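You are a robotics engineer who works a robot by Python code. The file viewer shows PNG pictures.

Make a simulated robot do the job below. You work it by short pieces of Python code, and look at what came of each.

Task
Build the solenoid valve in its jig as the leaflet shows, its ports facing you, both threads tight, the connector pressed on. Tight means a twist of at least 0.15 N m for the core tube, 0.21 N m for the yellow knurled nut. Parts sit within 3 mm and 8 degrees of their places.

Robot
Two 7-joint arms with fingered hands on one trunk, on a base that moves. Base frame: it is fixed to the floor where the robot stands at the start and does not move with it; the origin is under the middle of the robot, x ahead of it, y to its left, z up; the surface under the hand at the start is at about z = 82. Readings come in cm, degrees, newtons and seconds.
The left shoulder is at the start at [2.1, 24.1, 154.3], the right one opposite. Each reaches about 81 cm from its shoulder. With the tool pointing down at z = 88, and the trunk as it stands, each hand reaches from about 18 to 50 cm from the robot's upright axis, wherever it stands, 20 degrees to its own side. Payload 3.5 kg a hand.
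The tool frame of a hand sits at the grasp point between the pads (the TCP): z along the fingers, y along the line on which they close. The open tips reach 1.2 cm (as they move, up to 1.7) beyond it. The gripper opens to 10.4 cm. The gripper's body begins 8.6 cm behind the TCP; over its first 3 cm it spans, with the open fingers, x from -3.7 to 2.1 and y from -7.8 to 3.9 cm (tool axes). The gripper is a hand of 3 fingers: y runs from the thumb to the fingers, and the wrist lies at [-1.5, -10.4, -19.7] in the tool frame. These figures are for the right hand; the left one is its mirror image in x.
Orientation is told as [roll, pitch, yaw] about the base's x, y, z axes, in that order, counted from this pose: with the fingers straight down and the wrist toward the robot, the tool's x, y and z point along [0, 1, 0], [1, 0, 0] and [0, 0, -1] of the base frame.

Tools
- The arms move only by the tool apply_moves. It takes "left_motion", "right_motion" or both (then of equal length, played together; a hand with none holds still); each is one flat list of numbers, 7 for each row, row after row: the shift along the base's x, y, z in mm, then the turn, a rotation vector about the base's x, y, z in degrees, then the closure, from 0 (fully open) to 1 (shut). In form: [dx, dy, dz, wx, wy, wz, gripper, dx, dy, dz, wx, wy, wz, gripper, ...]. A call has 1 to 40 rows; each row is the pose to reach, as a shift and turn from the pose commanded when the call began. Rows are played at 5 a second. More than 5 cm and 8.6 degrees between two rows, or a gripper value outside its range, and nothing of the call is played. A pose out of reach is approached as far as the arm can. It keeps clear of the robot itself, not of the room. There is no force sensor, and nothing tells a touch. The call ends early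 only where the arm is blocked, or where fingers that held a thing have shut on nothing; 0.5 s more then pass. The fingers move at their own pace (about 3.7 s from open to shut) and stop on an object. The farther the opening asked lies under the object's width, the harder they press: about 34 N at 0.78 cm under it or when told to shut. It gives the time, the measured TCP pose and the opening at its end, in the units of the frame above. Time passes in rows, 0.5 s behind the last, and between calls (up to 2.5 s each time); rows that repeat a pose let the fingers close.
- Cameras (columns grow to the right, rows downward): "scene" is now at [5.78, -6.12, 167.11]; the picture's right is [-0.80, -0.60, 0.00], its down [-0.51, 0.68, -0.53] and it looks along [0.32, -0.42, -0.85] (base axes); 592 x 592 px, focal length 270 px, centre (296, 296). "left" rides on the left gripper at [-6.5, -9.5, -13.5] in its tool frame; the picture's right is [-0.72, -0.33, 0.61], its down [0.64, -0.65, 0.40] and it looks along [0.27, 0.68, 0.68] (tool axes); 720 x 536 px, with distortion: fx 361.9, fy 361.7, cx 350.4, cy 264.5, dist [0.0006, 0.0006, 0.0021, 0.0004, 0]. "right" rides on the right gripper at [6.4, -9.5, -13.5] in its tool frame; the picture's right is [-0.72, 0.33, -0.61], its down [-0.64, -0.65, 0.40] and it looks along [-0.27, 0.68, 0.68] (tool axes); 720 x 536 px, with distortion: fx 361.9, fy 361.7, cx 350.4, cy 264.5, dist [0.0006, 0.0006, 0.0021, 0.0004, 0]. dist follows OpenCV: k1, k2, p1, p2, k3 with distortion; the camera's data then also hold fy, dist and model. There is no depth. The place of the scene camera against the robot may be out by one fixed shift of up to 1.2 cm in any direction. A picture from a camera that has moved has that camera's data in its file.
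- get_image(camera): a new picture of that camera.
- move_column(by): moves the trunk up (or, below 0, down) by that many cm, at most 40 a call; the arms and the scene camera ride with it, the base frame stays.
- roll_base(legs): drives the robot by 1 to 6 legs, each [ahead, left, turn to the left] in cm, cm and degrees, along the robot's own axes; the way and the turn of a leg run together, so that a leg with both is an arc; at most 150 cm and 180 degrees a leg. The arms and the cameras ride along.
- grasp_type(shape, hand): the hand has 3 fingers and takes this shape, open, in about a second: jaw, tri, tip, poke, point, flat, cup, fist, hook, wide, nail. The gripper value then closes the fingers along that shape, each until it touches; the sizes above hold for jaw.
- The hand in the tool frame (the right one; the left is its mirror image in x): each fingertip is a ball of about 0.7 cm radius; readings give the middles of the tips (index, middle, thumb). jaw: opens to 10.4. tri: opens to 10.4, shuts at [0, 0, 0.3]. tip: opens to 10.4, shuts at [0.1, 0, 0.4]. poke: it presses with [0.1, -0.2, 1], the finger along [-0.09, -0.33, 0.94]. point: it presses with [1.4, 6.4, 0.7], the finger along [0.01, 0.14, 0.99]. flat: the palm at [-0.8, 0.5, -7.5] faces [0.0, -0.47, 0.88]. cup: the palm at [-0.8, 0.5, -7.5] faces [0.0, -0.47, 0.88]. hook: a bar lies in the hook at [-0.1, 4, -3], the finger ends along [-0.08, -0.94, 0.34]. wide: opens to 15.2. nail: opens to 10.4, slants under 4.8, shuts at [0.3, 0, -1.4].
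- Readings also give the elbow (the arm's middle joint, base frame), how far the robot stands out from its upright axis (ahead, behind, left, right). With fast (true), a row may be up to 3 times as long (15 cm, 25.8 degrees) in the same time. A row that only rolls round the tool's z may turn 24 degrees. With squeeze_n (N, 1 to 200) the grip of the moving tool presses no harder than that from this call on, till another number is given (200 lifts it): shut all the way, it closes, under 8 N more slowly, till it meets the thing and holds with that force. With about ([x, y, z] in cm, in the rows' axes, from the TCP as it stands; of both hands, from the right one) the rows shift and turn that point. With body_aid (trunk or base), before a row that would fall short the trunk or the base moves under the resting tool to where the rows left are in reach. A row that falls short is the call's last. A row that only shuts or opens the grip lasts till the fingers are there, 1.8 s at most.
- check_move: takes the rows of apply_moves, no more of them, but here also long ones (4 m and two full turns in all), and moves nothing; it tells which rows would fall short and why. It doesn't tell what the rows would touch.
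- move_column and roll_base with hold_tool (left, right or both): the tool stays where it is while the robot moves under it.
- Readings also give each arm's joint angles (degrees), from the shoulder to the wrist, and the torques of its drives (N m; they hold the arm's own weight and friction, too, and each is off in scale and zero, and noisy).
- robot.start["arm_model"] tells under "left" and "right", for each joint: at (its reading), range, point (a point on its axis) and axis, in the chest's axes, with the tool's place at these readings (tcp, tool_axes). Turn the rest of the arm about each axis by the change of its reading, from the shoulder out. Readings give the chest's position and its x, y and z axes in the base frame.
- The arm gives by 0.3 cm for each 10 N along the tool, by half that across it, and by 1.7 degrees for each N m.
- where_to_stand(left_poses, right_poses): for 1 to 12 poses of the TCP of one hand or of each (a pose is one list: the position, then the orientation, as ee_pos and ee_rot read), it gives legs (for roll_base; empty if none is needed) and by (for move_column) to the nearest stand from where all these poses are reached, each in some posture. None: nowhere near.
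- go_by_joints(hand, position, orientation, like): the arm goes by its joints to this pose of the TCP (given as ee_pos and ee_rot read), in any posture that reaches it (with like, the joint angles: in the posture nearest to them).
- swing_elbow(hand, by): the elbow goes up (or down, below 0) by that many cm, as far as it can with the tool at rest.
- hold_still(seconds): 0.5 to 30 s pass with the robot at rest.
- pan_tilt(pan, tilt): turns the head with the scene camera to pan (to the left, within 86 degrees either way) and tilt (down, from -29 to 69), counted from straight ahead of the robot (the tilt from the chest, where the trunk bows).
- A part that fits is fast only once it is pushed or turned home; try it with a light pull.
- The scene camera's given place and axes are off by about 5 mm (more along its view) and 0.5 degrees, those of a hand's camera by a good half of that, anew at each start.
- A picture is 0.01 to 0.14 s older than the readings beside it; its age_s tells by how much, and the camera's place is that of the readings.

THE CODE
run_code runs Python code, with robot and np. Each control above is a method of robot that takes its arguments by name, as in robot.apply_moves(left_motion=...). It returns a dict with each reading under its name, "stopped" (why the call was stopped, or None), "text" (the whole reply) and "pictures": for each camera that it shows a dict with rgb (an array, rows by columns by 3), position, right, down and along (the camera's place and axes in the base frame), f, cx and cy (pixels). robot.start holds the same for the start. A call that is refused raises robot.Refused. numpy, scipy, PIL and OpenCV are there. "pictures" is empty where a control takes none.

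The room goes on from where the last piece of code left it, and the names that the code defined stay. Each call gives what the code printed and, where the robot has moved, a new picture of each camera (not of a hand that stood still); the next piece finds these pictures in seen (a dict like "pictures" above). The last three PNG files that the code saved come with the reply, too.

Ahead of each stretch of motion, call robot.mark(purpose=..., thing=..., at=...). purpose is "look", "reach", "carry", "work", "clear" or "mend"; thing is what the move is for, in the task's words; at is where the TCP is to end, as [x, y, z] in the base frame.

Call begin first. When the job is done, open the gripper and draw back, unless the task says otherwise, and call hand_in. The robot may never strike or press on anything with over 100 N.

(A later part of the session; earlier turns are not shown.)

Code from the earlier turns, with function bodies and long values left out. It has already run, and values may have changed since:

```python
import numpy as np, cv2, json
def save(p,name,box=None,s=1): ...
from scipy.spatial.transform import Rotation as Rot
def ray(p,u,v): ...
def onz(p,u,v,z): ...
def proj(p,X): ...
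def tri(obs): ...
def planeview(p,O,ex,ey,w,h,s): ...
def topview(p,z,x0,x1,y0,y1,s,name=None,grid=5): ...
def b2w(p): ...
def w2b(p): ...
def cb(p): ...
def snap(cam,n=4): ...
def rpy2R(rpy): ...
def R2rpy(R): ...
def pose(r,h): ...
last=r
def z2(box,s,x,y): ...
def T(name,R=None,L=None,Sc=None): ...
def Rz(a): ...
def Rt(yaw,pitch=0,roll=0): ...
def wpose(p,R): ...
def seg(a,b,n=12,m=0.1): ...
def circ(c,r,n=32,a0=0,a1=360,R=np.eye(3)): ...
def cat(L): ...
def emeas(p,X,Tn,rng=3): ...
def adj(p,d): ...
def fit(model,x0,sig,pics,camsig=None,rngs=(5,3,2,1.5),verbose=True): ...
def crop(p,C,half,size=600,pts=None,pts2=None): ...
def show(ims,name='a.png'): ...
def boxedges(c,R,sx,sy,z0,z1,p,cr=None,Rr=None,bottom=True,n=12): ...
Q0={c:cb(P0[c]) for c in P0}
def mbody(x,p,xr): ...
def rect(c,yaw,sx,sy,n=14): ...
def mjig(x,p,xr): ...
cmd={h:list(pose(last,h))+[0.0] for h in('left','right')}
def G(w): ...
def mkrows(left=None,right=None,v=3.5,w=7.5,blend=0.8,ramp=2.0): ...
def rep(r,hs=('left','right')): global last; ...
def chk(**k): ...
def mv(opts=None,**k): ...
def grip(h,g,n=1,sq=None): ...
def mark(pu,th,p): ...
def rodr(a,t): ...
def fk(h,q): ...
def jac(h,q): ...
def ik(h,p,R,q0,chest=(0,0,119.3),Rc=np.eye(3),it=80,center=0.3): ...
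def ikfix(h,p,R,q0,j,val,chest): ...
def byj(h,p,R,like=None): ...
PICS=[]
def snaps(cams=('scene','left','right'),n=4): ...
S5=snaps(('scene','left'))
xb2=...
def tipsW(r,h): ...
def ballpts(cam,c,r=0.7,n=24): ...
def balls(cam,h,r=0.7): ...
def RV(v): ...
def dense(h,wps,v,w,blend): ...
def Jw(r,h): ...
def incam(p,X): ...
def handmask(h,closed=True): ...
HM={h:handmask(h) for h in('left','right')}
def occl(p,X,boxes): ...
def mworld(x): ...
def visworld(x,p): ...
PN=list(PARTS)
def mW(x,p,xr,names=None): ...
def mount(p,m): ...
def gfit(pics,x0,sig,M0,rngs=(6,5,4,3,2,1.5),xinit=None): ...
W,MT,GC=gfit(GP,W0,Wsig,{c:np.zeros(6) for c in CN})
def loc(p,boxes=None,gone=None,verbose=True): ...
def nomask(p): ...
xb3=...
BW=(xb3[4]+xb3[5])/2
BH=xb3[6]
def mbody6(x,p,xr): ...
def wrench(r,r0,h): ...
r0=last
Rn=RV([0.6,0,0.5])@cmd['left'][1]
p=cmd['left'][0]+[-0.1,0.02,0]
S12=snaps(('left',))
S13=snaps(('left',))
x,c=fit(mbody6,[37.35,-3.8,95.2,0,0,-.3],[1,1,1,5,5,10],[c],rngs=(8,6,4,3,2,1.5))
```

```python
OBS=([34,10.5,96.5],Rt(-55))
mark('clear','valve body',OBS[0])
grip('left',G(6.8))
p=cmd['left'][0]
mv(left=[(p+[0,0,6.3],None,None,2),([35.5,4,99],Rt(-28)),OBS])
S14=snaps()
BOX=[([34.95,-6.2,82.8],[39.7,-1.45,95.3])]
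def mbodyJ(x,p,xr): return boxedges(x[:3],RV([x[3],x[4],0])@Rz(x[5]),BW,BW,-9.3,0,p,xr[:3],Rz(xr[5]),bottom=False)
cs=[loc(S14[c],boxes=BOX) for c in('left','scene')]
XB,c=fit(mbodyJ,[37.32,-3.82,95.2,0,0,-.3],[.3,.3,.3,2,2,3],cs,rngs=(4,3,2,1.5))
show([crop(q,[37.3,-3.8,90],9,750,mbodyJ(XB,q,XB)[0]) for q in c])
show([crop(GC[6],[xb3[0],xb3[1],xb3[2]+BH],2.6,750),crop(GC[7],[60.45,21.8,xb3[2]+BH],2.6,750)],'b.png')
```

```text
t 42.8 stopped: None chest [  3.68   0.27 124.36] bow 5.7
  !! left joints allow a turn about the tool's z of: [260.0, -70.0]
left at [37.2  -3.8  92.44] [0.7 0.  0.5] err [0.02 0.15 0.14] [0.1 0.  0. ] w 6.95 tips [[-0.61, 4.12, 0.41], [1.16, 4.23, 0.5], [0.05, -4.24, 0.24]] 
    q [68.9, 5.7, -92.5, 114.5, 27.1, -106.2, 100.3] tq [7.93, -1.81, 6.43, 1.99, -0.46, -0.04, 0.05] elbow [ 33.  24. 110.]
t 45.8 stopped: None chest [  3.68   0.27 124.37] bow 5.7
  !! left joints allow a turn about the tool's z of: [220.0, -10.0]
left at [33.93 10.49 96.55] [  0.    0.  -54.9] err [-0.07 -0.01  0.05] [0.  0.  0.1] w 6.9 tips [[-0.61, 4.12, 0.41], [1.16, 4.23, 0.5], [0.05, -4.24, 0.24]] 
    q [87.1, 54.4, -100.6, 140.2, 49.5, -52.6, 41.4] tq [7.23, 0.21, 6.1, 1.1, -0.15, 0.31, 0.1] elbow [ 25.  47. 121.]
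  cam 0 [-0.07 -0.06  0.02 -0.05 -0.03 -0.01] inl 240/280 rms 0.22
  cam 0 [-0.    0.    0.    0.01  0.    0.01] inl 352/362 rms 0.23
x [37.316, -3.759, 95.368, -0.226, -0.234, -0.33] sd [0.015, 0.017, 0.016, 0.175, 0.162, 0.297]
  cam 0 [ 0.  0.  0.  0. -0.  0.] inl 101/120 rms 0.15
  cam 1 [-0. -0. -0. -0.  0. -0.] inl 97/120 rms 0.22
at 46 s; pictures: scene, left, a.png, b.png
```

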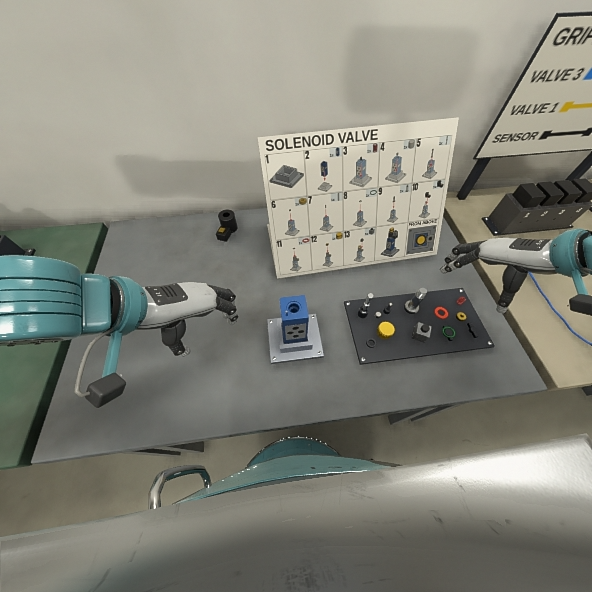

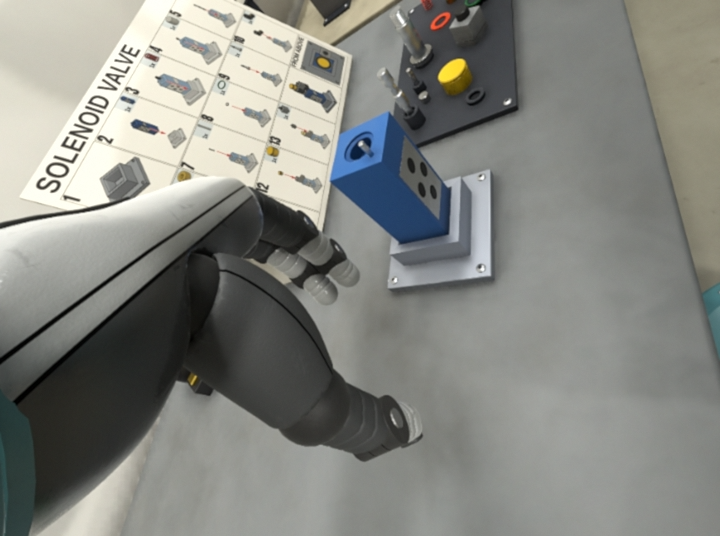

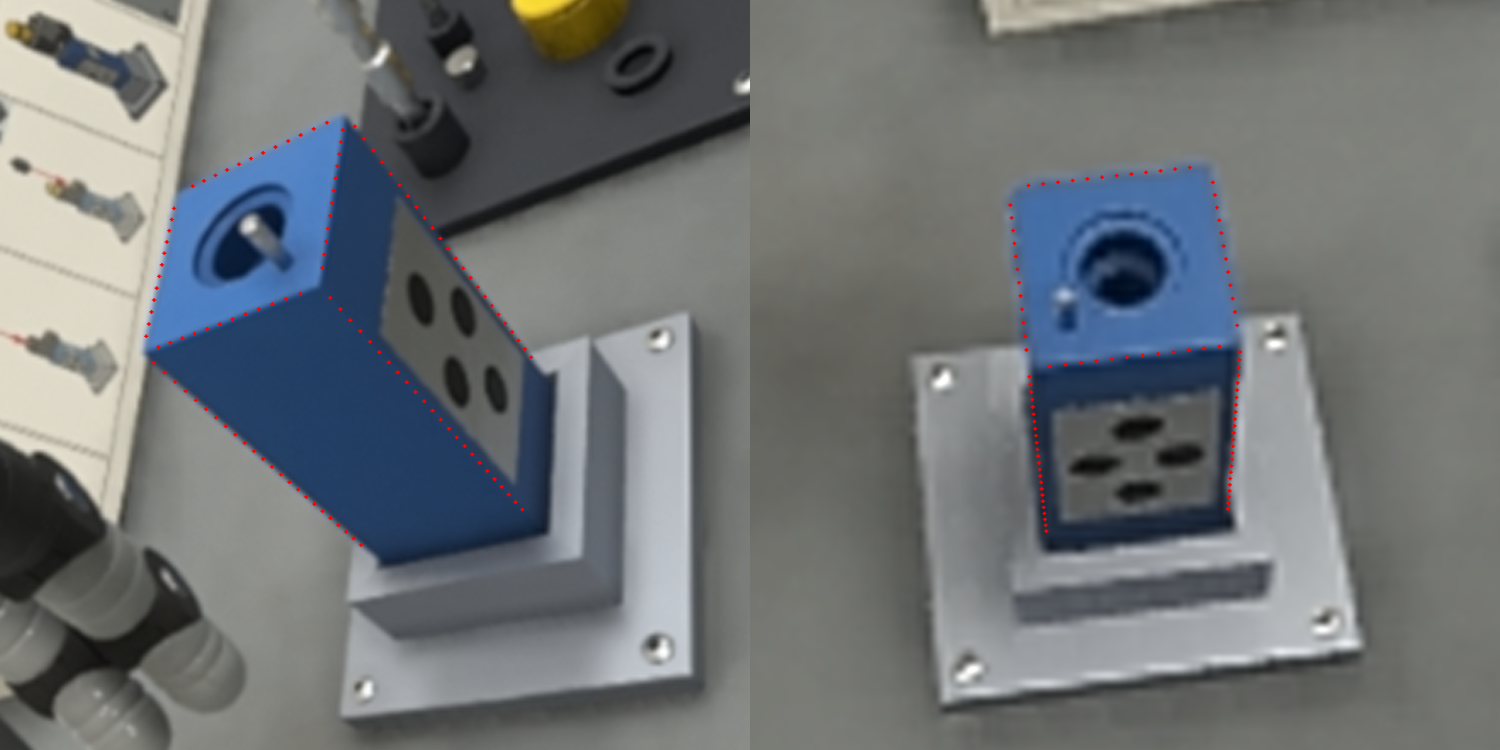

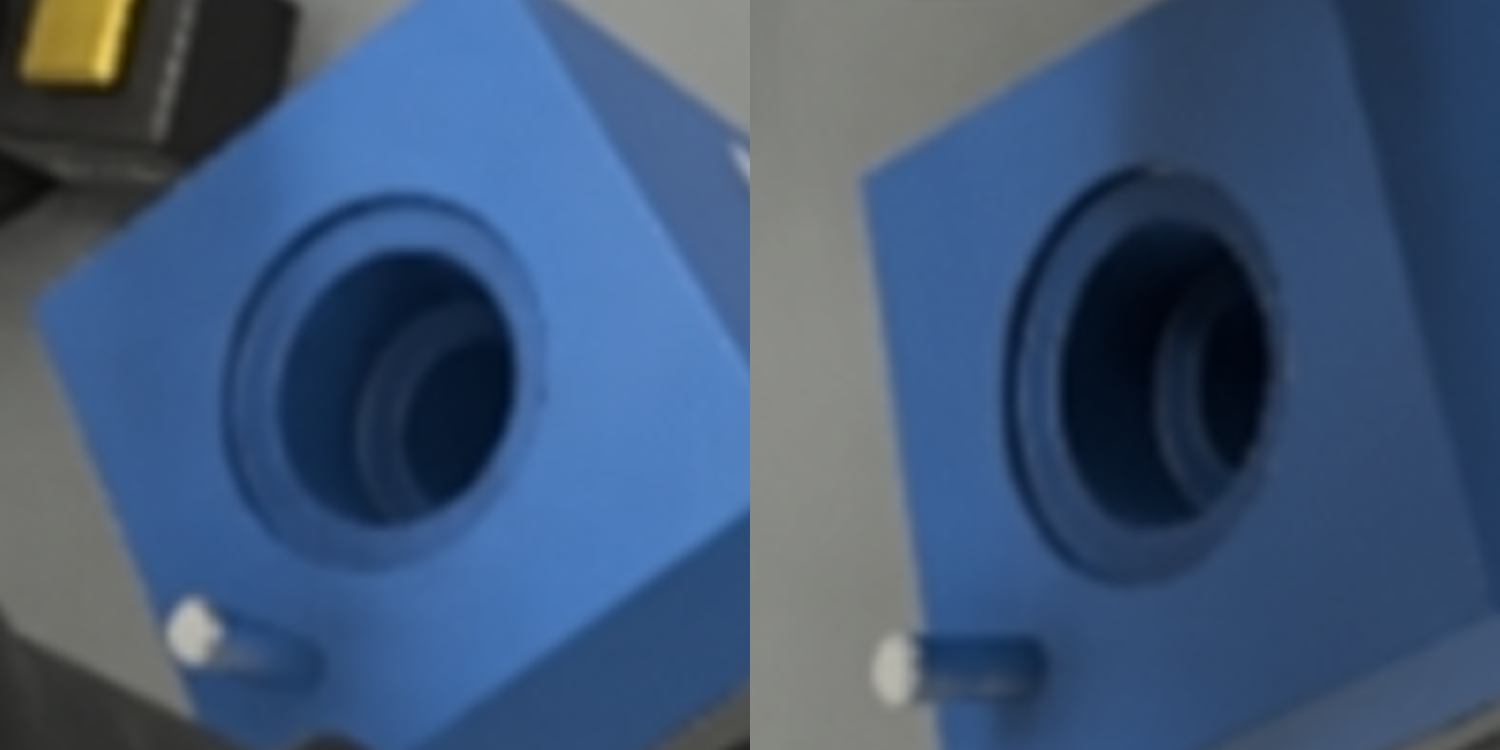

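```python
x7,_=fit(mbody6,[60.45,21.8,94.38,0,0,22.4],[1,1,.02,.01,.01,10],[nomask(GC[7])],rngs=(6,4,3,2,1.5))
x5,_=fit(mbody6,[60.9,21.57,94.38,0,0,17.5],[1,1,.02,.01,.01,10],[nomask(GC[6])],rngs=(6,4,3,2,1.5))
pa=nomask(GC[6]);pa['c']=x5[:3];pb=nomask(GC[7]);pb['c']=x7[:3]
for q in(pa,pb): q['fl']=q['rgb'].astype(np.float32)*2.5
def mbore(x,p,xr):
    c=p['c']+[x[8],x[9],0];d=c-p['position'];a=np.degrees(np.arctan2(d[1],d[0]))
    return cat([circ(c,x[0],40),circ(c-[0,0,x[1]],x[2],40),circ(c-[0,0,x[1]],x[7],16,a-60,a+60),circ(c-[0,0,x[3]],x[6],16,a-50,a+50),circ(c-[0,0,x[5]],x[4],16,a-55,a+55)])
xo,_=fit(mbore,[1.3,.15,.95,1.0,.62,1.15,.92,1.25,0,0],[.2]*10,[pa,pb],rngs=(2,2,1.5,1.5,1))
def bright(im,g=0.6): return (255*(im/255.)**g).astype(np.uint8)
show([bright(crop(q,q['c'],1.8,750,mbore(xo,q,xo)[0])) for q in(pa,pb)])
def uncrop(p,C,half,size,x,y):
    u,v=proj(p,C) if len(C)==3 else C
    if len(C)==3: half=half*p['f']/((np.array(C)-p['position'])@p['along'])
    s=size/(2*half);return u+(x-size/2)/s,v+(y-size/2)/s
pt=tri([(cs[0],*uncrop(cs[0],[37.3,-3.8,90],9,750,252,227)),(cs[1],*uncrop(cs[1],[37.3,-3.8,90],9,750,1064-750,296))]);print('pin top',pt,pt[0]-XB[:3])
for hh in(1.0,1.2,1.4):
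    print(hh,(onz(GC[6],*uncrop(GC[6],[xb3[0],xb3[1],xb3[2]+BH],2.6,750,193,632),x5[2]+hh)-x5[:3])@Rz(x5[5]-90),(onz(GC[7],*uncrop(GC[7],[60.45,21.8,xb3[2]+BH],2.6,750,897-750,670),x7[2]+hh)-x7[:3])@Rz(x7[5]-90))
PT={nm:W[22+4*i:26+4*i].copy() for i,nm in enumerate(PN)}
show([crop(GC[4],PT['spring'][:3]-[0,0,1],2.5,500),crop(GC[2],PT['spring'][:3]-[0,0,1],2.5,500),crop(GC[5],PT['oring'][:3],2.5,500)],'b.png')
show([bright(crop(GC[5],[40,-22,85.5],6,750)),bright(crop(GC[5],[40.7,-30.8,86],5,750))],'c.png')
```

```text
x [60.311, 21.763, 94.38, -0.0, 0.0, 22.29] sd [0.012, 0.004, 0.015, 0.01, 0.01, 0.112]
  cam 0 [ 0. -0. -0.  0. -0.  0.] inl 139/144 rms 0.18
x [60.892, 21.596, 94.39, 0.001, -0.0, 17.566] sd [0.008, 0.007, 0.016, 0.01, 0.01, 0.119]
  cam 0 [ 0.  0. -0. -0.  0.  0.] inl 132/144 rms 0.20
x [1.309, 0.217, 0.958, 1.067, 0.599, 1.365, 0.976, 1.318, -0.002, -0.005] sd [0.006, 0.014, 0.005, 0.128, 0.037, 0.061, 0.085, 0.012, 0.007, 0.005]
  cam 0 [ 0. -0.  0. -0. -0. -0.] inl 121/128 rms 0.20
  cam 1 [-0.  0. -0.  0.  0.  0.] inl 119/128 rms 0.24
pin top (array([36.  , -2.39, 96.53]), [0.04, 0.04]) [-1.32  1.37  1.16]
1.0 [-1.25  1.55  1.  ] [-1.32  1.65  1.  ]
1.2 [-1.35  1.45  1.2 ] [-1.38  1.46  1.2 ]
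1.4 [-1.46  1.35  1.4 ] [-1.44  1.28  1.4 ]
at 46 s; pictures: a.png, b.png, c.png
```

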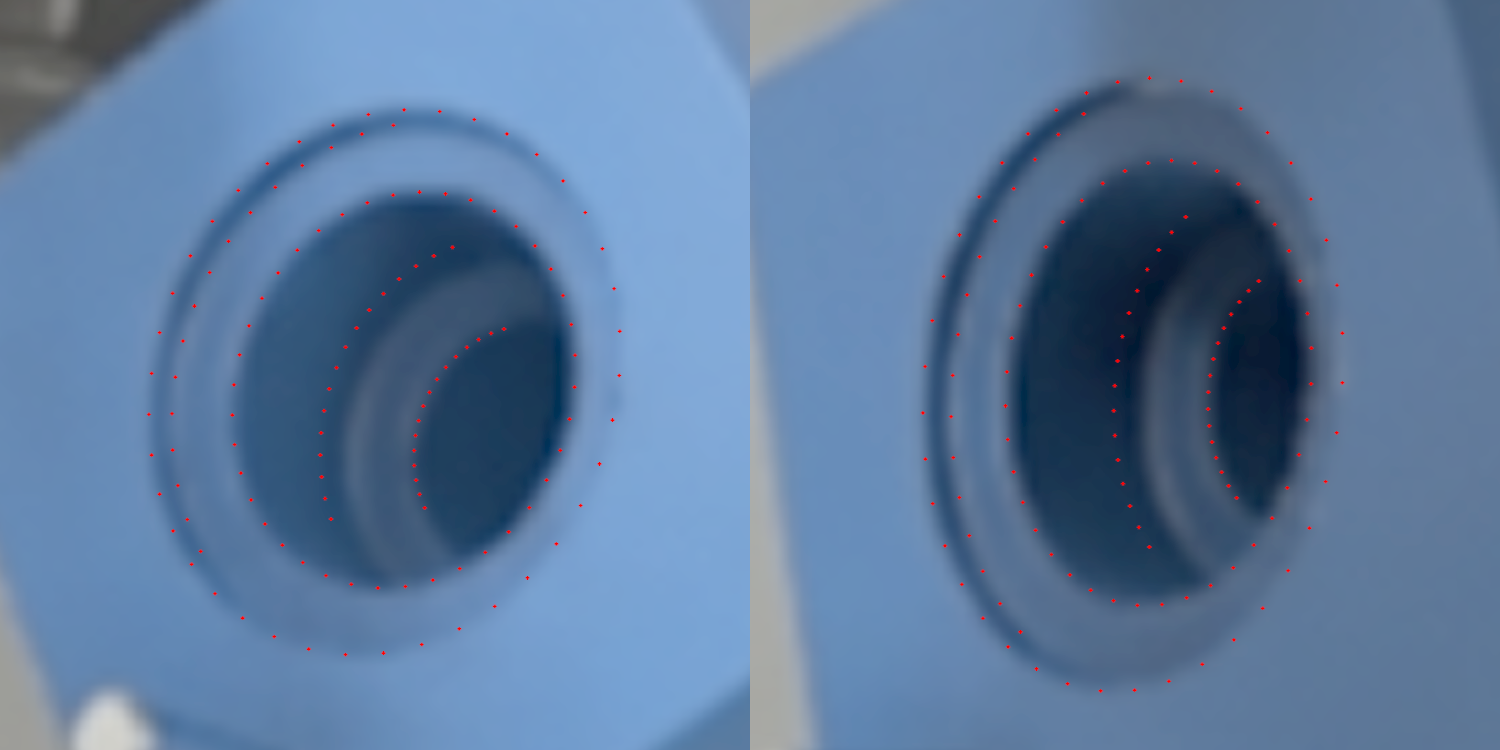

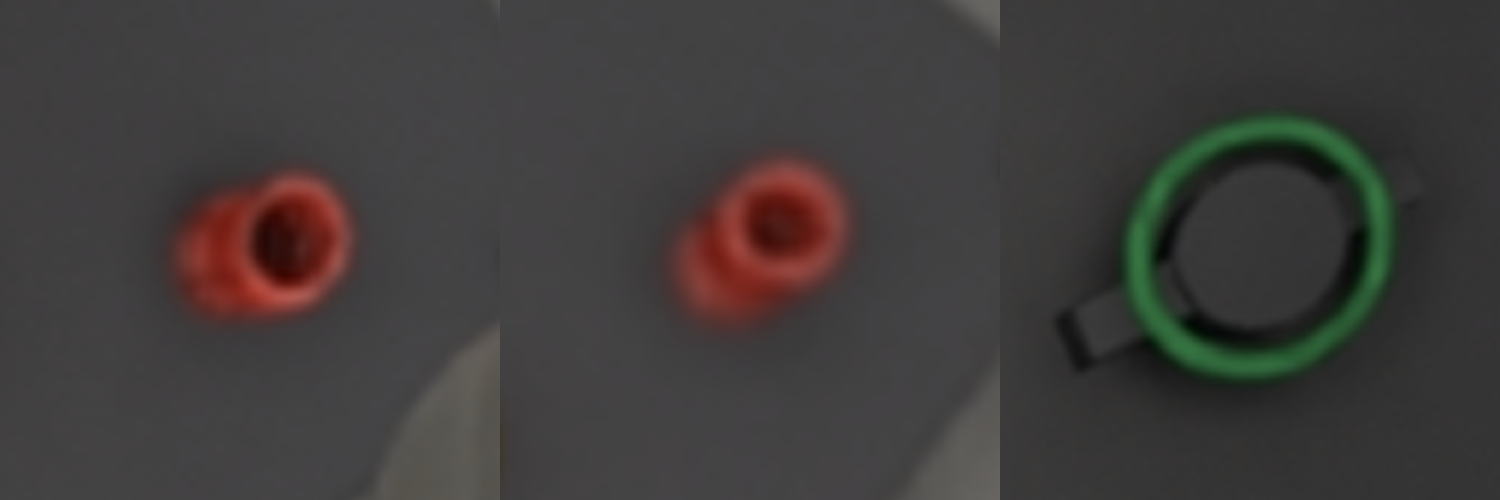

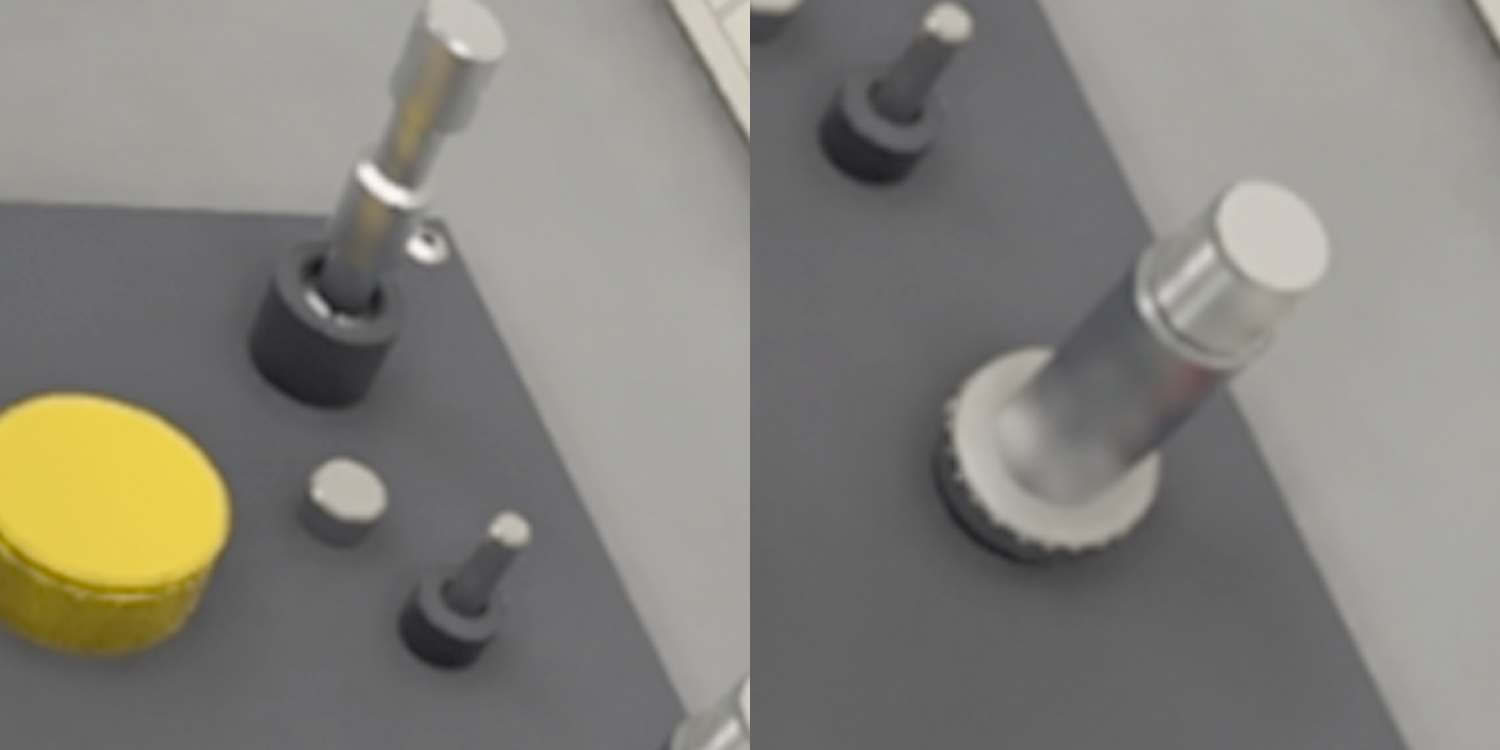

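```python
def cyl(p,top,ax,r,h0,h1,topr=None,ar=None,cap=True,bottom=True,n=10):
    # silhouette samples of a cylinder; top = centre of top face, ax = up axis; sides from h0 to h1 below the top
    top=np.array(top,float);ax=np.array(ax,float);ax=ax/np.linalg.norm(ax)
    e=p['position']-top;e-=ax*(e@ax);D=np.linalg.norm(e);e/=D;s=np.cross(ax,e);R=np.stack([e,s,ax],1);L=[]
    a=np.arccos(min(r/D,1))
    for sg in(1,-1):
        o=r*(np.cos(a)*e+sg*np.sin(a)*s);L.append(seg(top+o-ax*h0,top+o-ax*h1,n))
    if cap:L.append(circ(top-ax*h0,r,20,R=R))
    if bottom:L.append(circ(top-ax*h1,r,12,-75,75,R=R))
    return cat(L)
def axv(a,b): return RV([a,b,0])@[0,0,1.]
ms=lambda x,p,xr:cyl(p,x[:3],[0,0,1],x[3],0,x[2]-82.49)
xs,_=fit(ms,[40.66,-42.56,84.3,.52],[.3,.3,.4,.1],[GC[4],GC[2],GC[11]],rngs=(2,1.5,1))
mb=lambda x,p,xr:cat([cyl(p,x[:3],[0,0,1],x[3],0,x[2]-82.49),circ(x[:3],x[4],12)])
xbu,_=fit(mb,[37.03,-41.01,83.35,.9,.35],[.3,.3,.4,.1,.1],[GC[4],GC[2],GC[5],GC[11]],rngs=(2,1.5,1))
mark('reach','red spring',[xs[0],xs[1],84])
r=robot.grasp_type(shape='tip',hand='right');cmd['right'][2]=0.0;rep(r,['right'])
K=dict(right=[([xs[0],xs[1],88],Rt(45),G(2.6))]);chk(**K);mv(**K)
S15=snaps(('scene','right'))
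c=loc(S15['right'],boxes=BOX)
show([crop(c,[350,340],110,750,ms(xs,c,xs)[0],balls(c,'right')),crop(S15['scene'],[38,-45,94],11,750)])
```

```text
x [40.855, -42.641, 84.164, 0.548] sd [0.022, 0.014, 0.072, 0.011]
  cam 0 [ 0.  0. -0.  0.  0.  0.] inl 48/52 rms 0.35
  cam 1 [ 0. -0.  0. -0. -0. -0.] inl 47/52 rms 0.37
  cam 2 [-0.  0. -0.  0.  0.  0.] inl 47/52 rms 0.33
x [37.028, -41.011, 83.352, 0.892, 0.367] sd [0.014, 0.008, 0.041, 0.006, 0.011]
  cam 0 [ 0. -0.  0. -0. -0. -0.] inl 59/64 rms 0.24
  cam 1 [ 0. -0.  0. -0. -0. -0.] inl 57/64 rms 0.22
  cam 2 [-0.  0. -0.  0.  0.  0.] inl 55/64 rms 0.31
  cam 3 [-0.  0. -0.  0.  0. -0.] inl 61/64 rms 0.27
t 46.7 stopped: None chest [  3.68   0.27 124.37] bow 5.7
right at [ 37.98 -38.01  93.95] [ 0.3  0.  29.8] err [-0.02 -0.01 -0.05] [ 0.3  0.1 -0.2] w 9.78 tips [[0.01, 5.81, 0.19], [-0.87, -0.38, -4.23], [-0.05, -5.88, 0.19]] 
    q [-21.2, 62.4, 23.0, 121.9, 73.4, -61.0, -12.5] tq [3.76, 7.55, 5.37, 2.09, 0.17, 0.62, -0.11] elbow [  2. -51. 111.]
16 rows: every row is in reach
right fingertips at the last pose, as now bent (base frame): [[17.0, -73.5, 87.8], [11.5, -76.6, 92.4], [6.0, -77.8, 87.8]]
t 50.6 stopped: None chest [  3.67   0.27 124.37] bow 5.7
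  !! right joints allow a turn about the tool's z of: [280.0, -150.0]
right at [ 40.74 -42.66  88.02] [ 0.4 -0.1 44.8] err [-0.11 -0.02  0.02] [ 0.4  0.2 -0.2] w 2.43 tips [[-0.04, 1.86, 0.38], [-0.88, -0.35, -4.83], [-0.01, -1.99, 0.28]] 
    q [-4.0, 62.7, 4.7, 96.8, 89.4, -60.8, -48.0] tq [4.87, 9.66, 5.72, 2.42, 0.34, 0.47, -0.04] elbow [  7. -50. 110.]
  cam 0 [ 0.02  0.09 -0.05 -0.04 -0.01  0.06] inl 139/213 rms 0.25
at 51 s; pictures: scene, right, a.png
```

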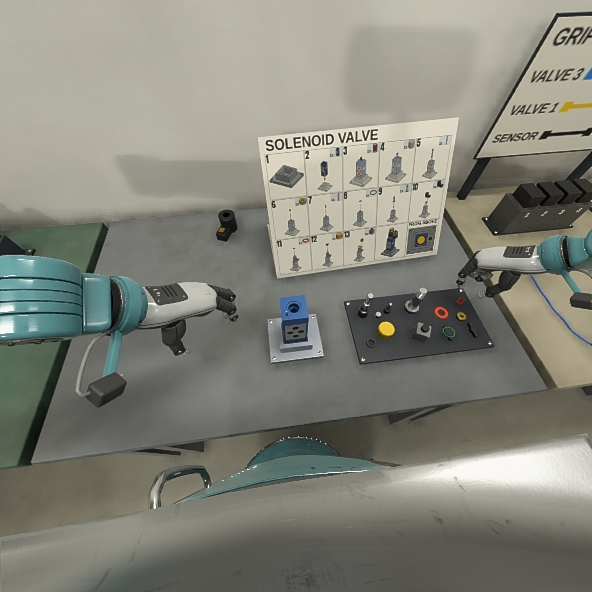

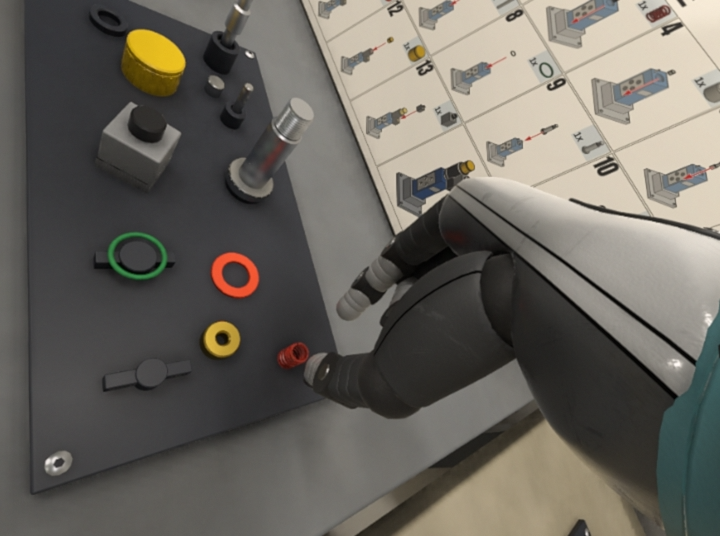

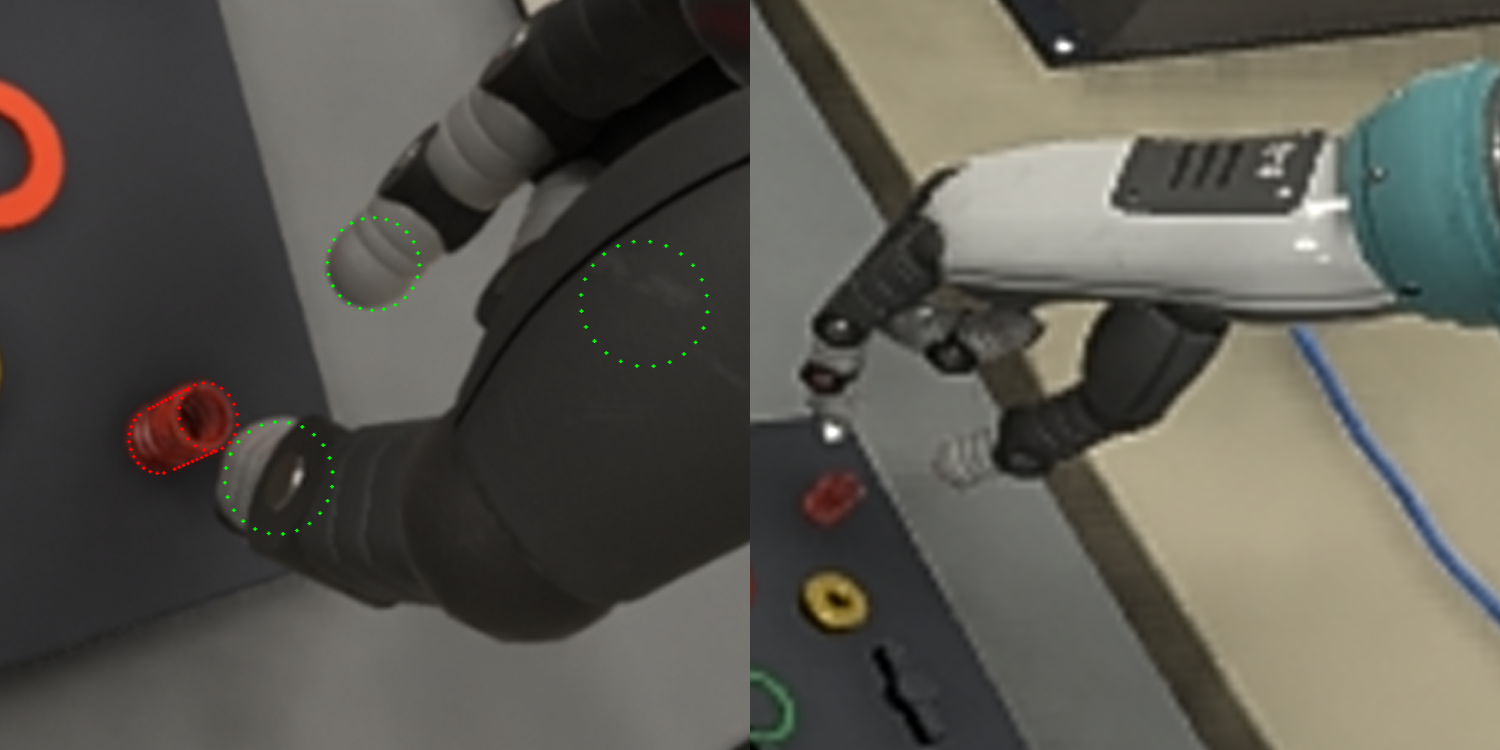

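```python
def camA(p): return np.stack([p['right'],p['down'],p['along']],1)
CT={}
def updCT():
    for h in('left','right'):
        ts=[];Rs=[];seenp=set()
        for S_ in PICS:
            if h in S_:
                k=tuple(S_[h]['position'].round(2))
                if k in seenp: continue
                seenp.add(k);q=mount(S_[h],MT[h]);p,R=pose(S_[h]['r'],h);ts.append((q['position']-p)@R);Rs.append(R.T@camA(q))
        CT[h]=(np.mean(ts,0),Rot.from_matrix(np.array(Rs)).mean().as_matrix());print(h,len(ts),CT[h][0],np.std(ts,0))
updCT()
def hand(c):
    h=c['cam'];R=Rot.from_matrix(camA(c)).as_matrix()@CT[h][1].T;return c['position']-R@CT[h][0],R
def balls(cam,h,r=0.7,pr=None):
    p,R=pr if pr is not None else (hand(cam) if cam['cam']==h else pose(cam['r'],h))
    return np.concatenate([ballpts(cam,c,r) for c in p+np.array(cam['r'][h+'_fingertips'])@R.T])
xs,_=fit(ms,xs,[.3,.3,.4,.1],[c,GC[4],GC[2]],rngs=(2,1.5,1))
p,R=hand(c);e=p-cmd['right'][0];print('hand',p,R2rpy(R),'err',e)
tgt=np.array([xs[0],xs[1],84.05])
mv(right=[(tgt-e*[1,1,0],None,G(2.0))],v=1.5)
S16=snaps(('scene','right'));c=loc(S16['right'],boxes=BOX);p,R=hand(c);print('hand',p,R2rpy(R),'spring top in tool',(xs[:3]-p)@R)
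cs_=loc(S16['scene'],boxes=BOX)
show([crop(c,[340,340],70,750,ms(xs,c,xs)[0],balls(c,'right')),crop(cs_,xs[:3],5,750,None,balls(cs_,'right',pr=(p,R)))])
```

```text
left 13 [ -6.39  -9.44 -13.16] [0.13 0.08 0.1 ]
right 6 [  6.39  -9.51 -13.38] [0.06 0.04 0.06]
x [40.824, -42.62, 84.118, 0.559] sd [0.015, 0.007, 0.042, 0.007]
  cam 0 [ 0. -0.  0. -0. -0. -0.] inl 45/52 rms 0.30
  cam 1 [-0.  0. -0.  0.  0.  0.] inl 45/52 rms 0.33
  cam 2 [-0. -0. -0. -0.  0. -0.] inl 46/52 rms 0.34
hand [ 40.79 -42.69  87.96] [ 0.39 -0.07 44.74] err [-0.07 -0.04 -0.04]
t 51.9 stopped: None chest [  3.68   0.27 124.37] bow 5.7
  !! right joints allow a turn about the tool's z of: [280.0, -140.0]
right at [ 40.92 -42.61  84.04] [ 0.4 -0.1 44.8] err [ 0.03 -0.04 -0.01] [ 0.4  0.2 -0.2] w 2.19 tips [[0.05, 1.64, 0.37], [-0.8, -0.49, -4.72], [-0.03, -1.71, 0.26]] 
    q [-1.4, 58.6, 0.3, 91.8, 87.4, -58.8, -52.4] tq [5.4, 9.45, 5.1, 2.68, 0.32, 0.48, -0.1] elbow [  7. -50. 108.]
  cam 0 [-0.01 -0.17 -0.03  0.02  0.01 -0.  ] inl 104/187 rms 0.27
hand [ 40.88 -42.6   84.06] [ 0.32 -0.08 44.75] spring top in tool [ 0.03 -0.06 -0.06]
  cam 0 [ 0.   -0.    0.    0.    0.    0.02] inl 345/362 rms 0.22
at 52 s; pictures: scene, right, a.png
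```

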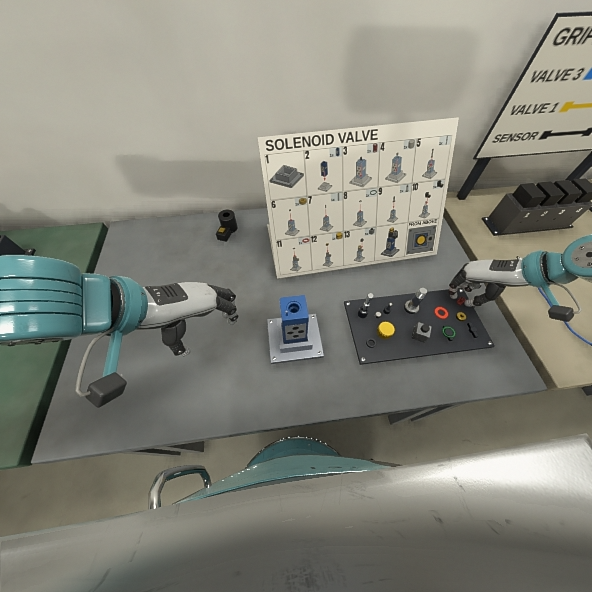

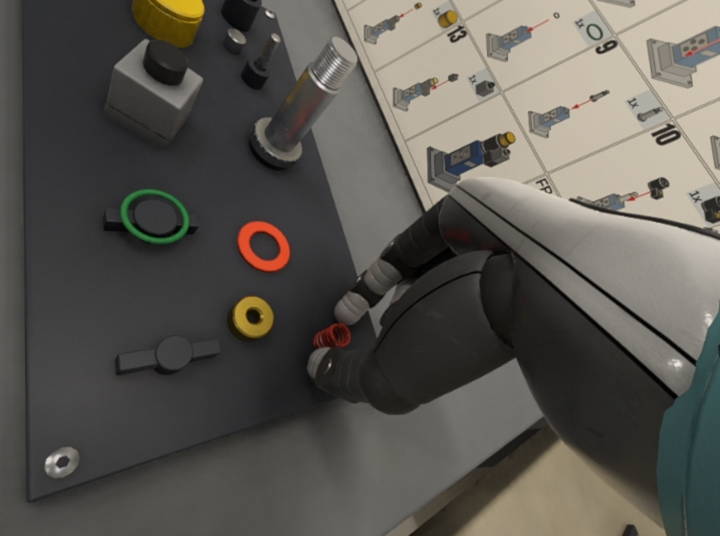

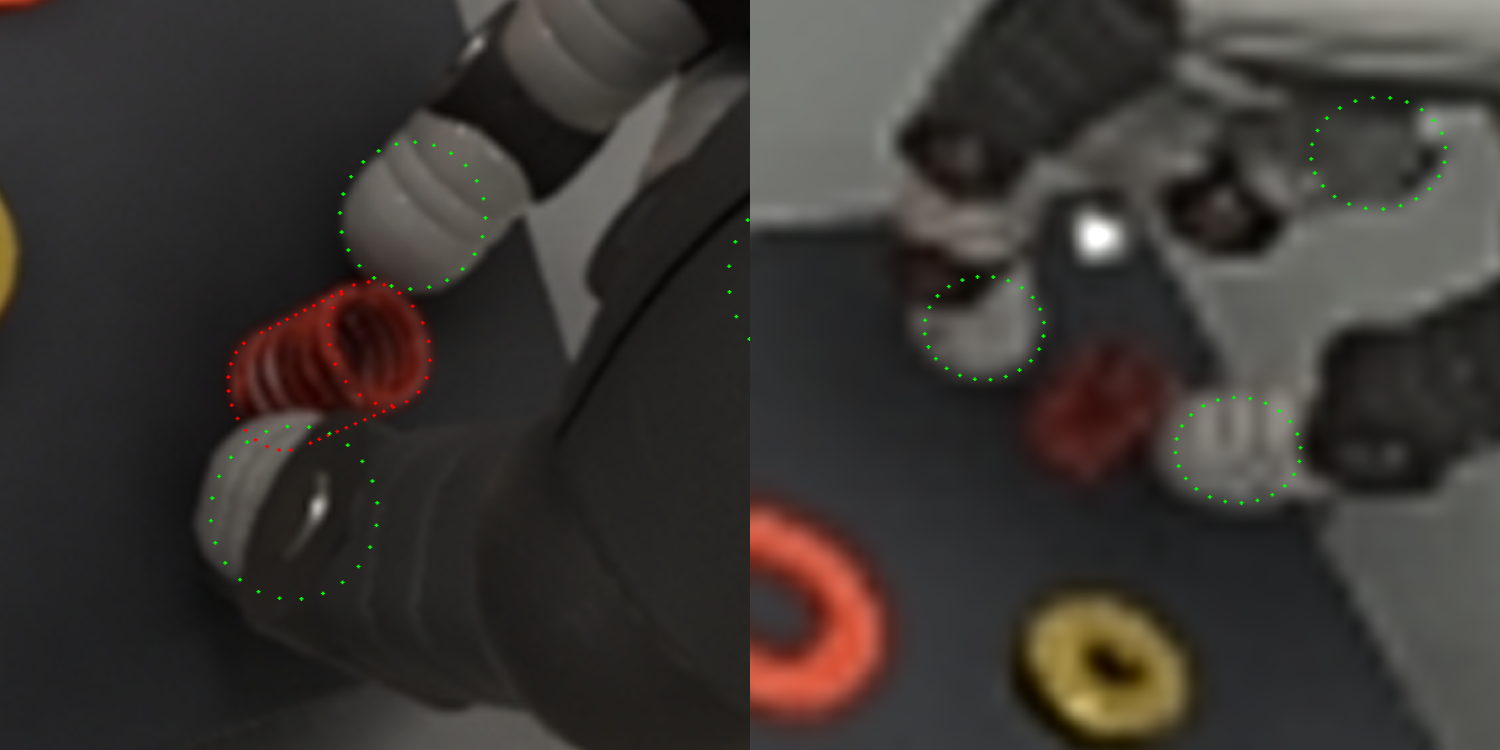

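```python
grip('right',1.0,2,sq=4)
S17=snaps(('scene','right'));c=loc(S17['right'],boxes=BOX);p,R=hand(c)
cs_=loc(S17['scene'],boxes=BOX)
show([crop(c,[340,340],70,750,ms(xs,c,xs)[0],balls(c,'right')),crop(cs_,xs[:3],5,750,None,balls(cs_,'right',pr=(p,R)))])
```

```text
t 53.5 stopped: None chest [  3.68   0.27 124.37] bow 5.7
  !! right joints allow a turn about the tool's z of: [280.0, -140.0]
right at [ 40.91 -42.63  84.06] [ 0.4  0.  44.8] err [ 0.01 -0.05  0.01] [ 0.3  0.3 -0.2] w 0.89 tips [[0.07, 1.04, 0.37], [-0.84, -0.38, -5.32], [0.01, -1.26, 0.35]] 
    q [-1.5, 58.6, 0.3, 91.9, 87.3, -58.8, -52.3] tq [5.04, 9.27, 5.16, 2.49, 0.38, 0.37, -0.1] elbow [  7. -50. 108.]
  cam 0 [-0.01 -0.16 -0.04  0.02  0.02 -0.  ] inl 104/187 rms 0.28
  cam 0 [-0.   -0.    0.    0.    0.    0.01] inl 345/362 rms 0.21
at 53 s; pictures: scene, right, a.png
```

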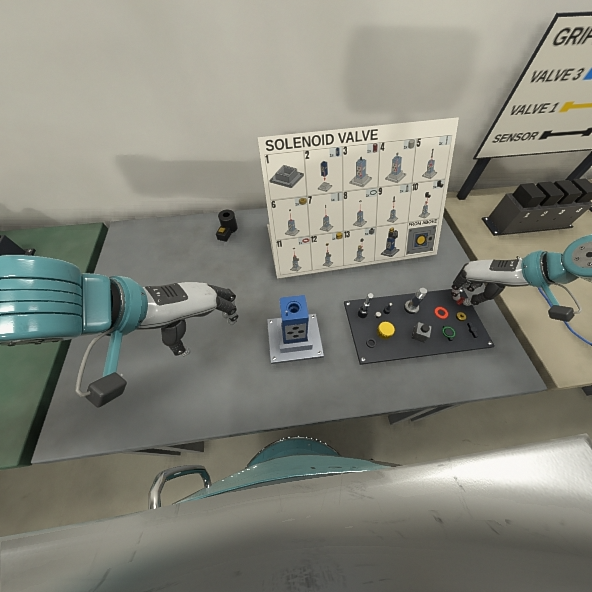

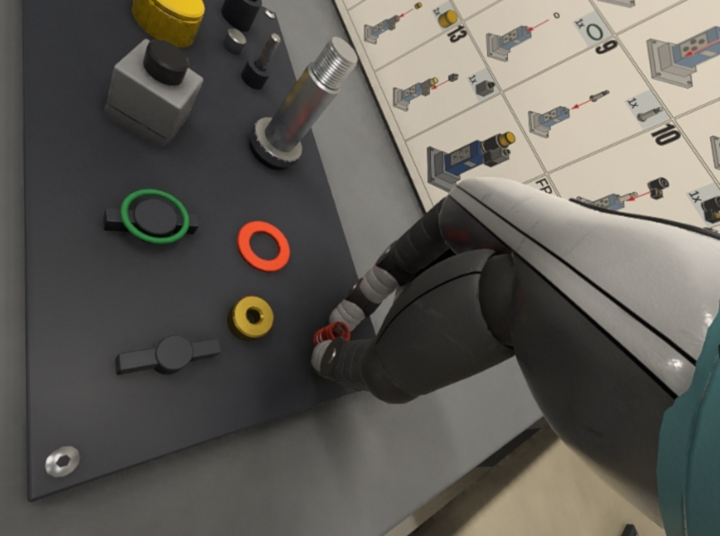

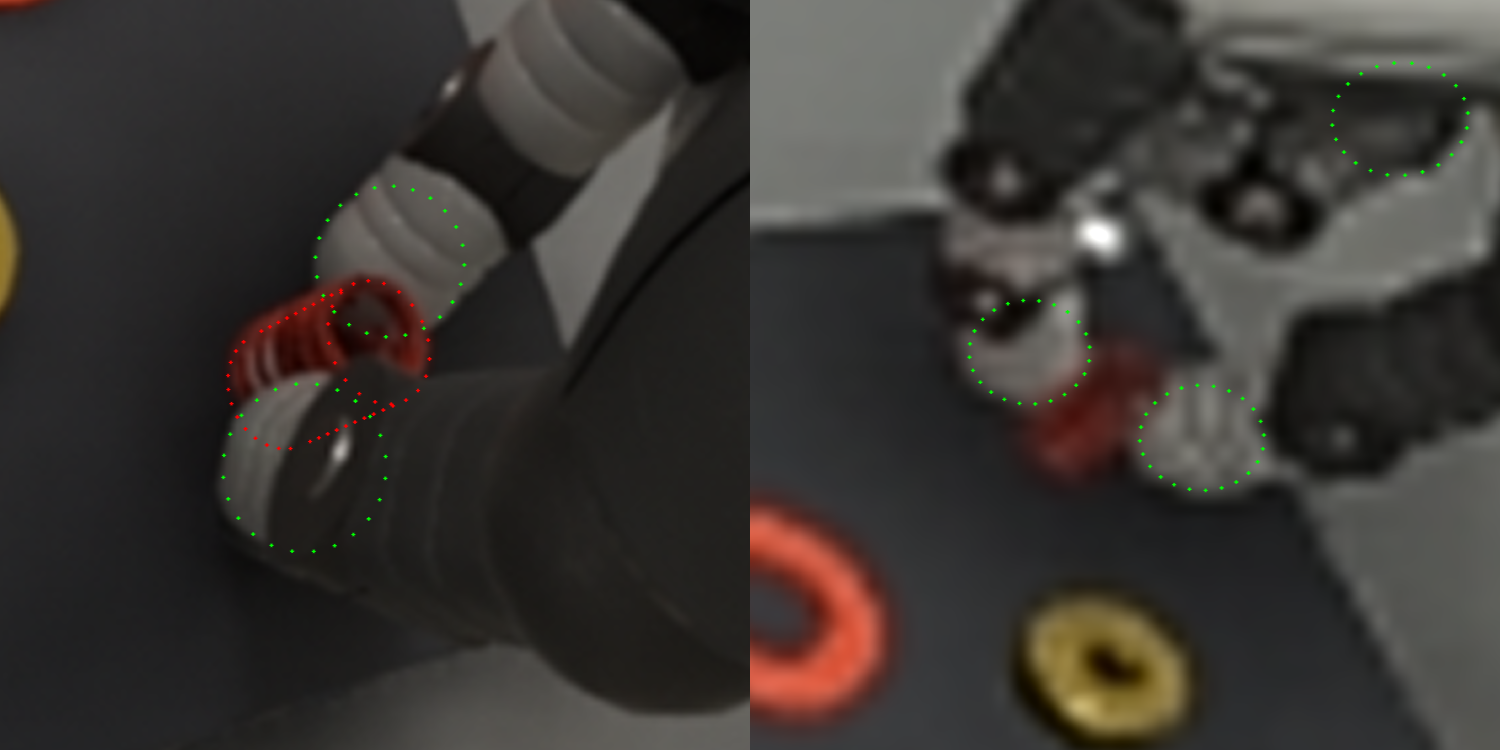

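```python
AX=XB[:3].copy()
K=dict(right=[([40.7,-42,89],None,None,2),([39,-30,98.5],),([37.4,-7,99.3],),([AX[0],AX[1],97.5],Rt(45),None,1.5)]);chk(**K)
mark('carry','red spring',[AX[0],AX[1],96.5]);mv(**K)
GONE=['spring']
S18=snaps()
def look(S_,cams=None,verbose=True,bx=()):
    # localise on the world, then on the body too
    out={}
    for k in (cams or S_):
        p=S_[k];p['boxes']=BOX+list(bx);p['gone']=list(GONE)
        if k!='scene':p['mask']=HMc[k] if p['r'][k+'_gripper_width']<3 else HM[k]
        q=mount(p,MT[k]);q.pop('vk',None)
        _,c=fit(lambda x,pp,xr:cat([mW(W,q,W),mbodyJ(XB,q,XB),mbodyJ(XB,q,XB)]),[],[],[q],[(.1,.08)],rngs=(5,3,2,1.5),verbose=verbose)
        c[0].pop('mask',None);out[k]=c[0]
    return out
HMc={}
for h in('left','right'):
    m=np.zeros((536,720),np.uint8);poly=np.array([(720,222),(575,194),(480,172),(448,182),(385,245),(325,310),(305,345),(308,380),(400,420),(512,365),(570,450),(660,536),(720,536)])
    if h=='left':poly=poly*[-1,1]+[706,0]
    cv2.fillPoly(m,[poly.astype(np.int32)],1);HMc[h]=m
C=look(S18)
p,R=hand(C['right']);print('hand',p,R2rpy(R))
top=p+R@[0.03,-0.03,-0.06]
mS=lambda x,p,xr:cyl(p,x[:3],axv(x[3],x[4]),.555,0,1.63)
x0=np.r_[top,0,0]
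show([crop(C[k],top-[0,0,1],3,520,mS(x0,C[k],x0)[0],cat([circ(AX,1.31),mbodyJ(XB,C[k],XB)])[0]) for k in C])
```

```text
18 rows: every row is in reach
right fingertips at the last pose, as now bent (base frame): [[24.8, -38.1, 97.1], [23.8, -39.6, 102.8], [22.7, -39.1, 97.2]]
t 57.4 stopped: None chest [  3.68   0.27 124.37] bow 5.7
  !! right joints allow a turn about the tool's z of: [40.0, -220.0]
right at [37.26 -3.87 97.41] [ 0.3  0.  44.6] err [-0.05 -0.11 -0.09] [ 0.2  0.2 -0.4] w 0.86 tips [[0.07, 1.08, 0.38], [-0.8, -0.29, -5.41], [-0.01, -1.08, 0.35]] 
    q [40.5, 25.4, -48.4, 133.0, 36.2, -93.5, 26.2] tq [7.94, -1.03, 3.83, 2.73, -0.22, 0.73, -0.09] elbow [ 24. -35. 102.]
  cam 0 [ 0.01  0.   -0.01  0.    0.    0.01] inl 409/540 rms 0.23
  cam 0 [-0.06 -0.07  0.04 -0.01 -0.04 -0.02] inl 426/520 rms 0.24
  cam 0 [-0.24  0.09 -0.06 -0.09  0.03 -0.05] inl 240/306 rms 0.20
hand [37.17 -3.78 97.42] [ 0.15  0.13 44.66]
at 57 s; pictures: scene, right, a.png
```

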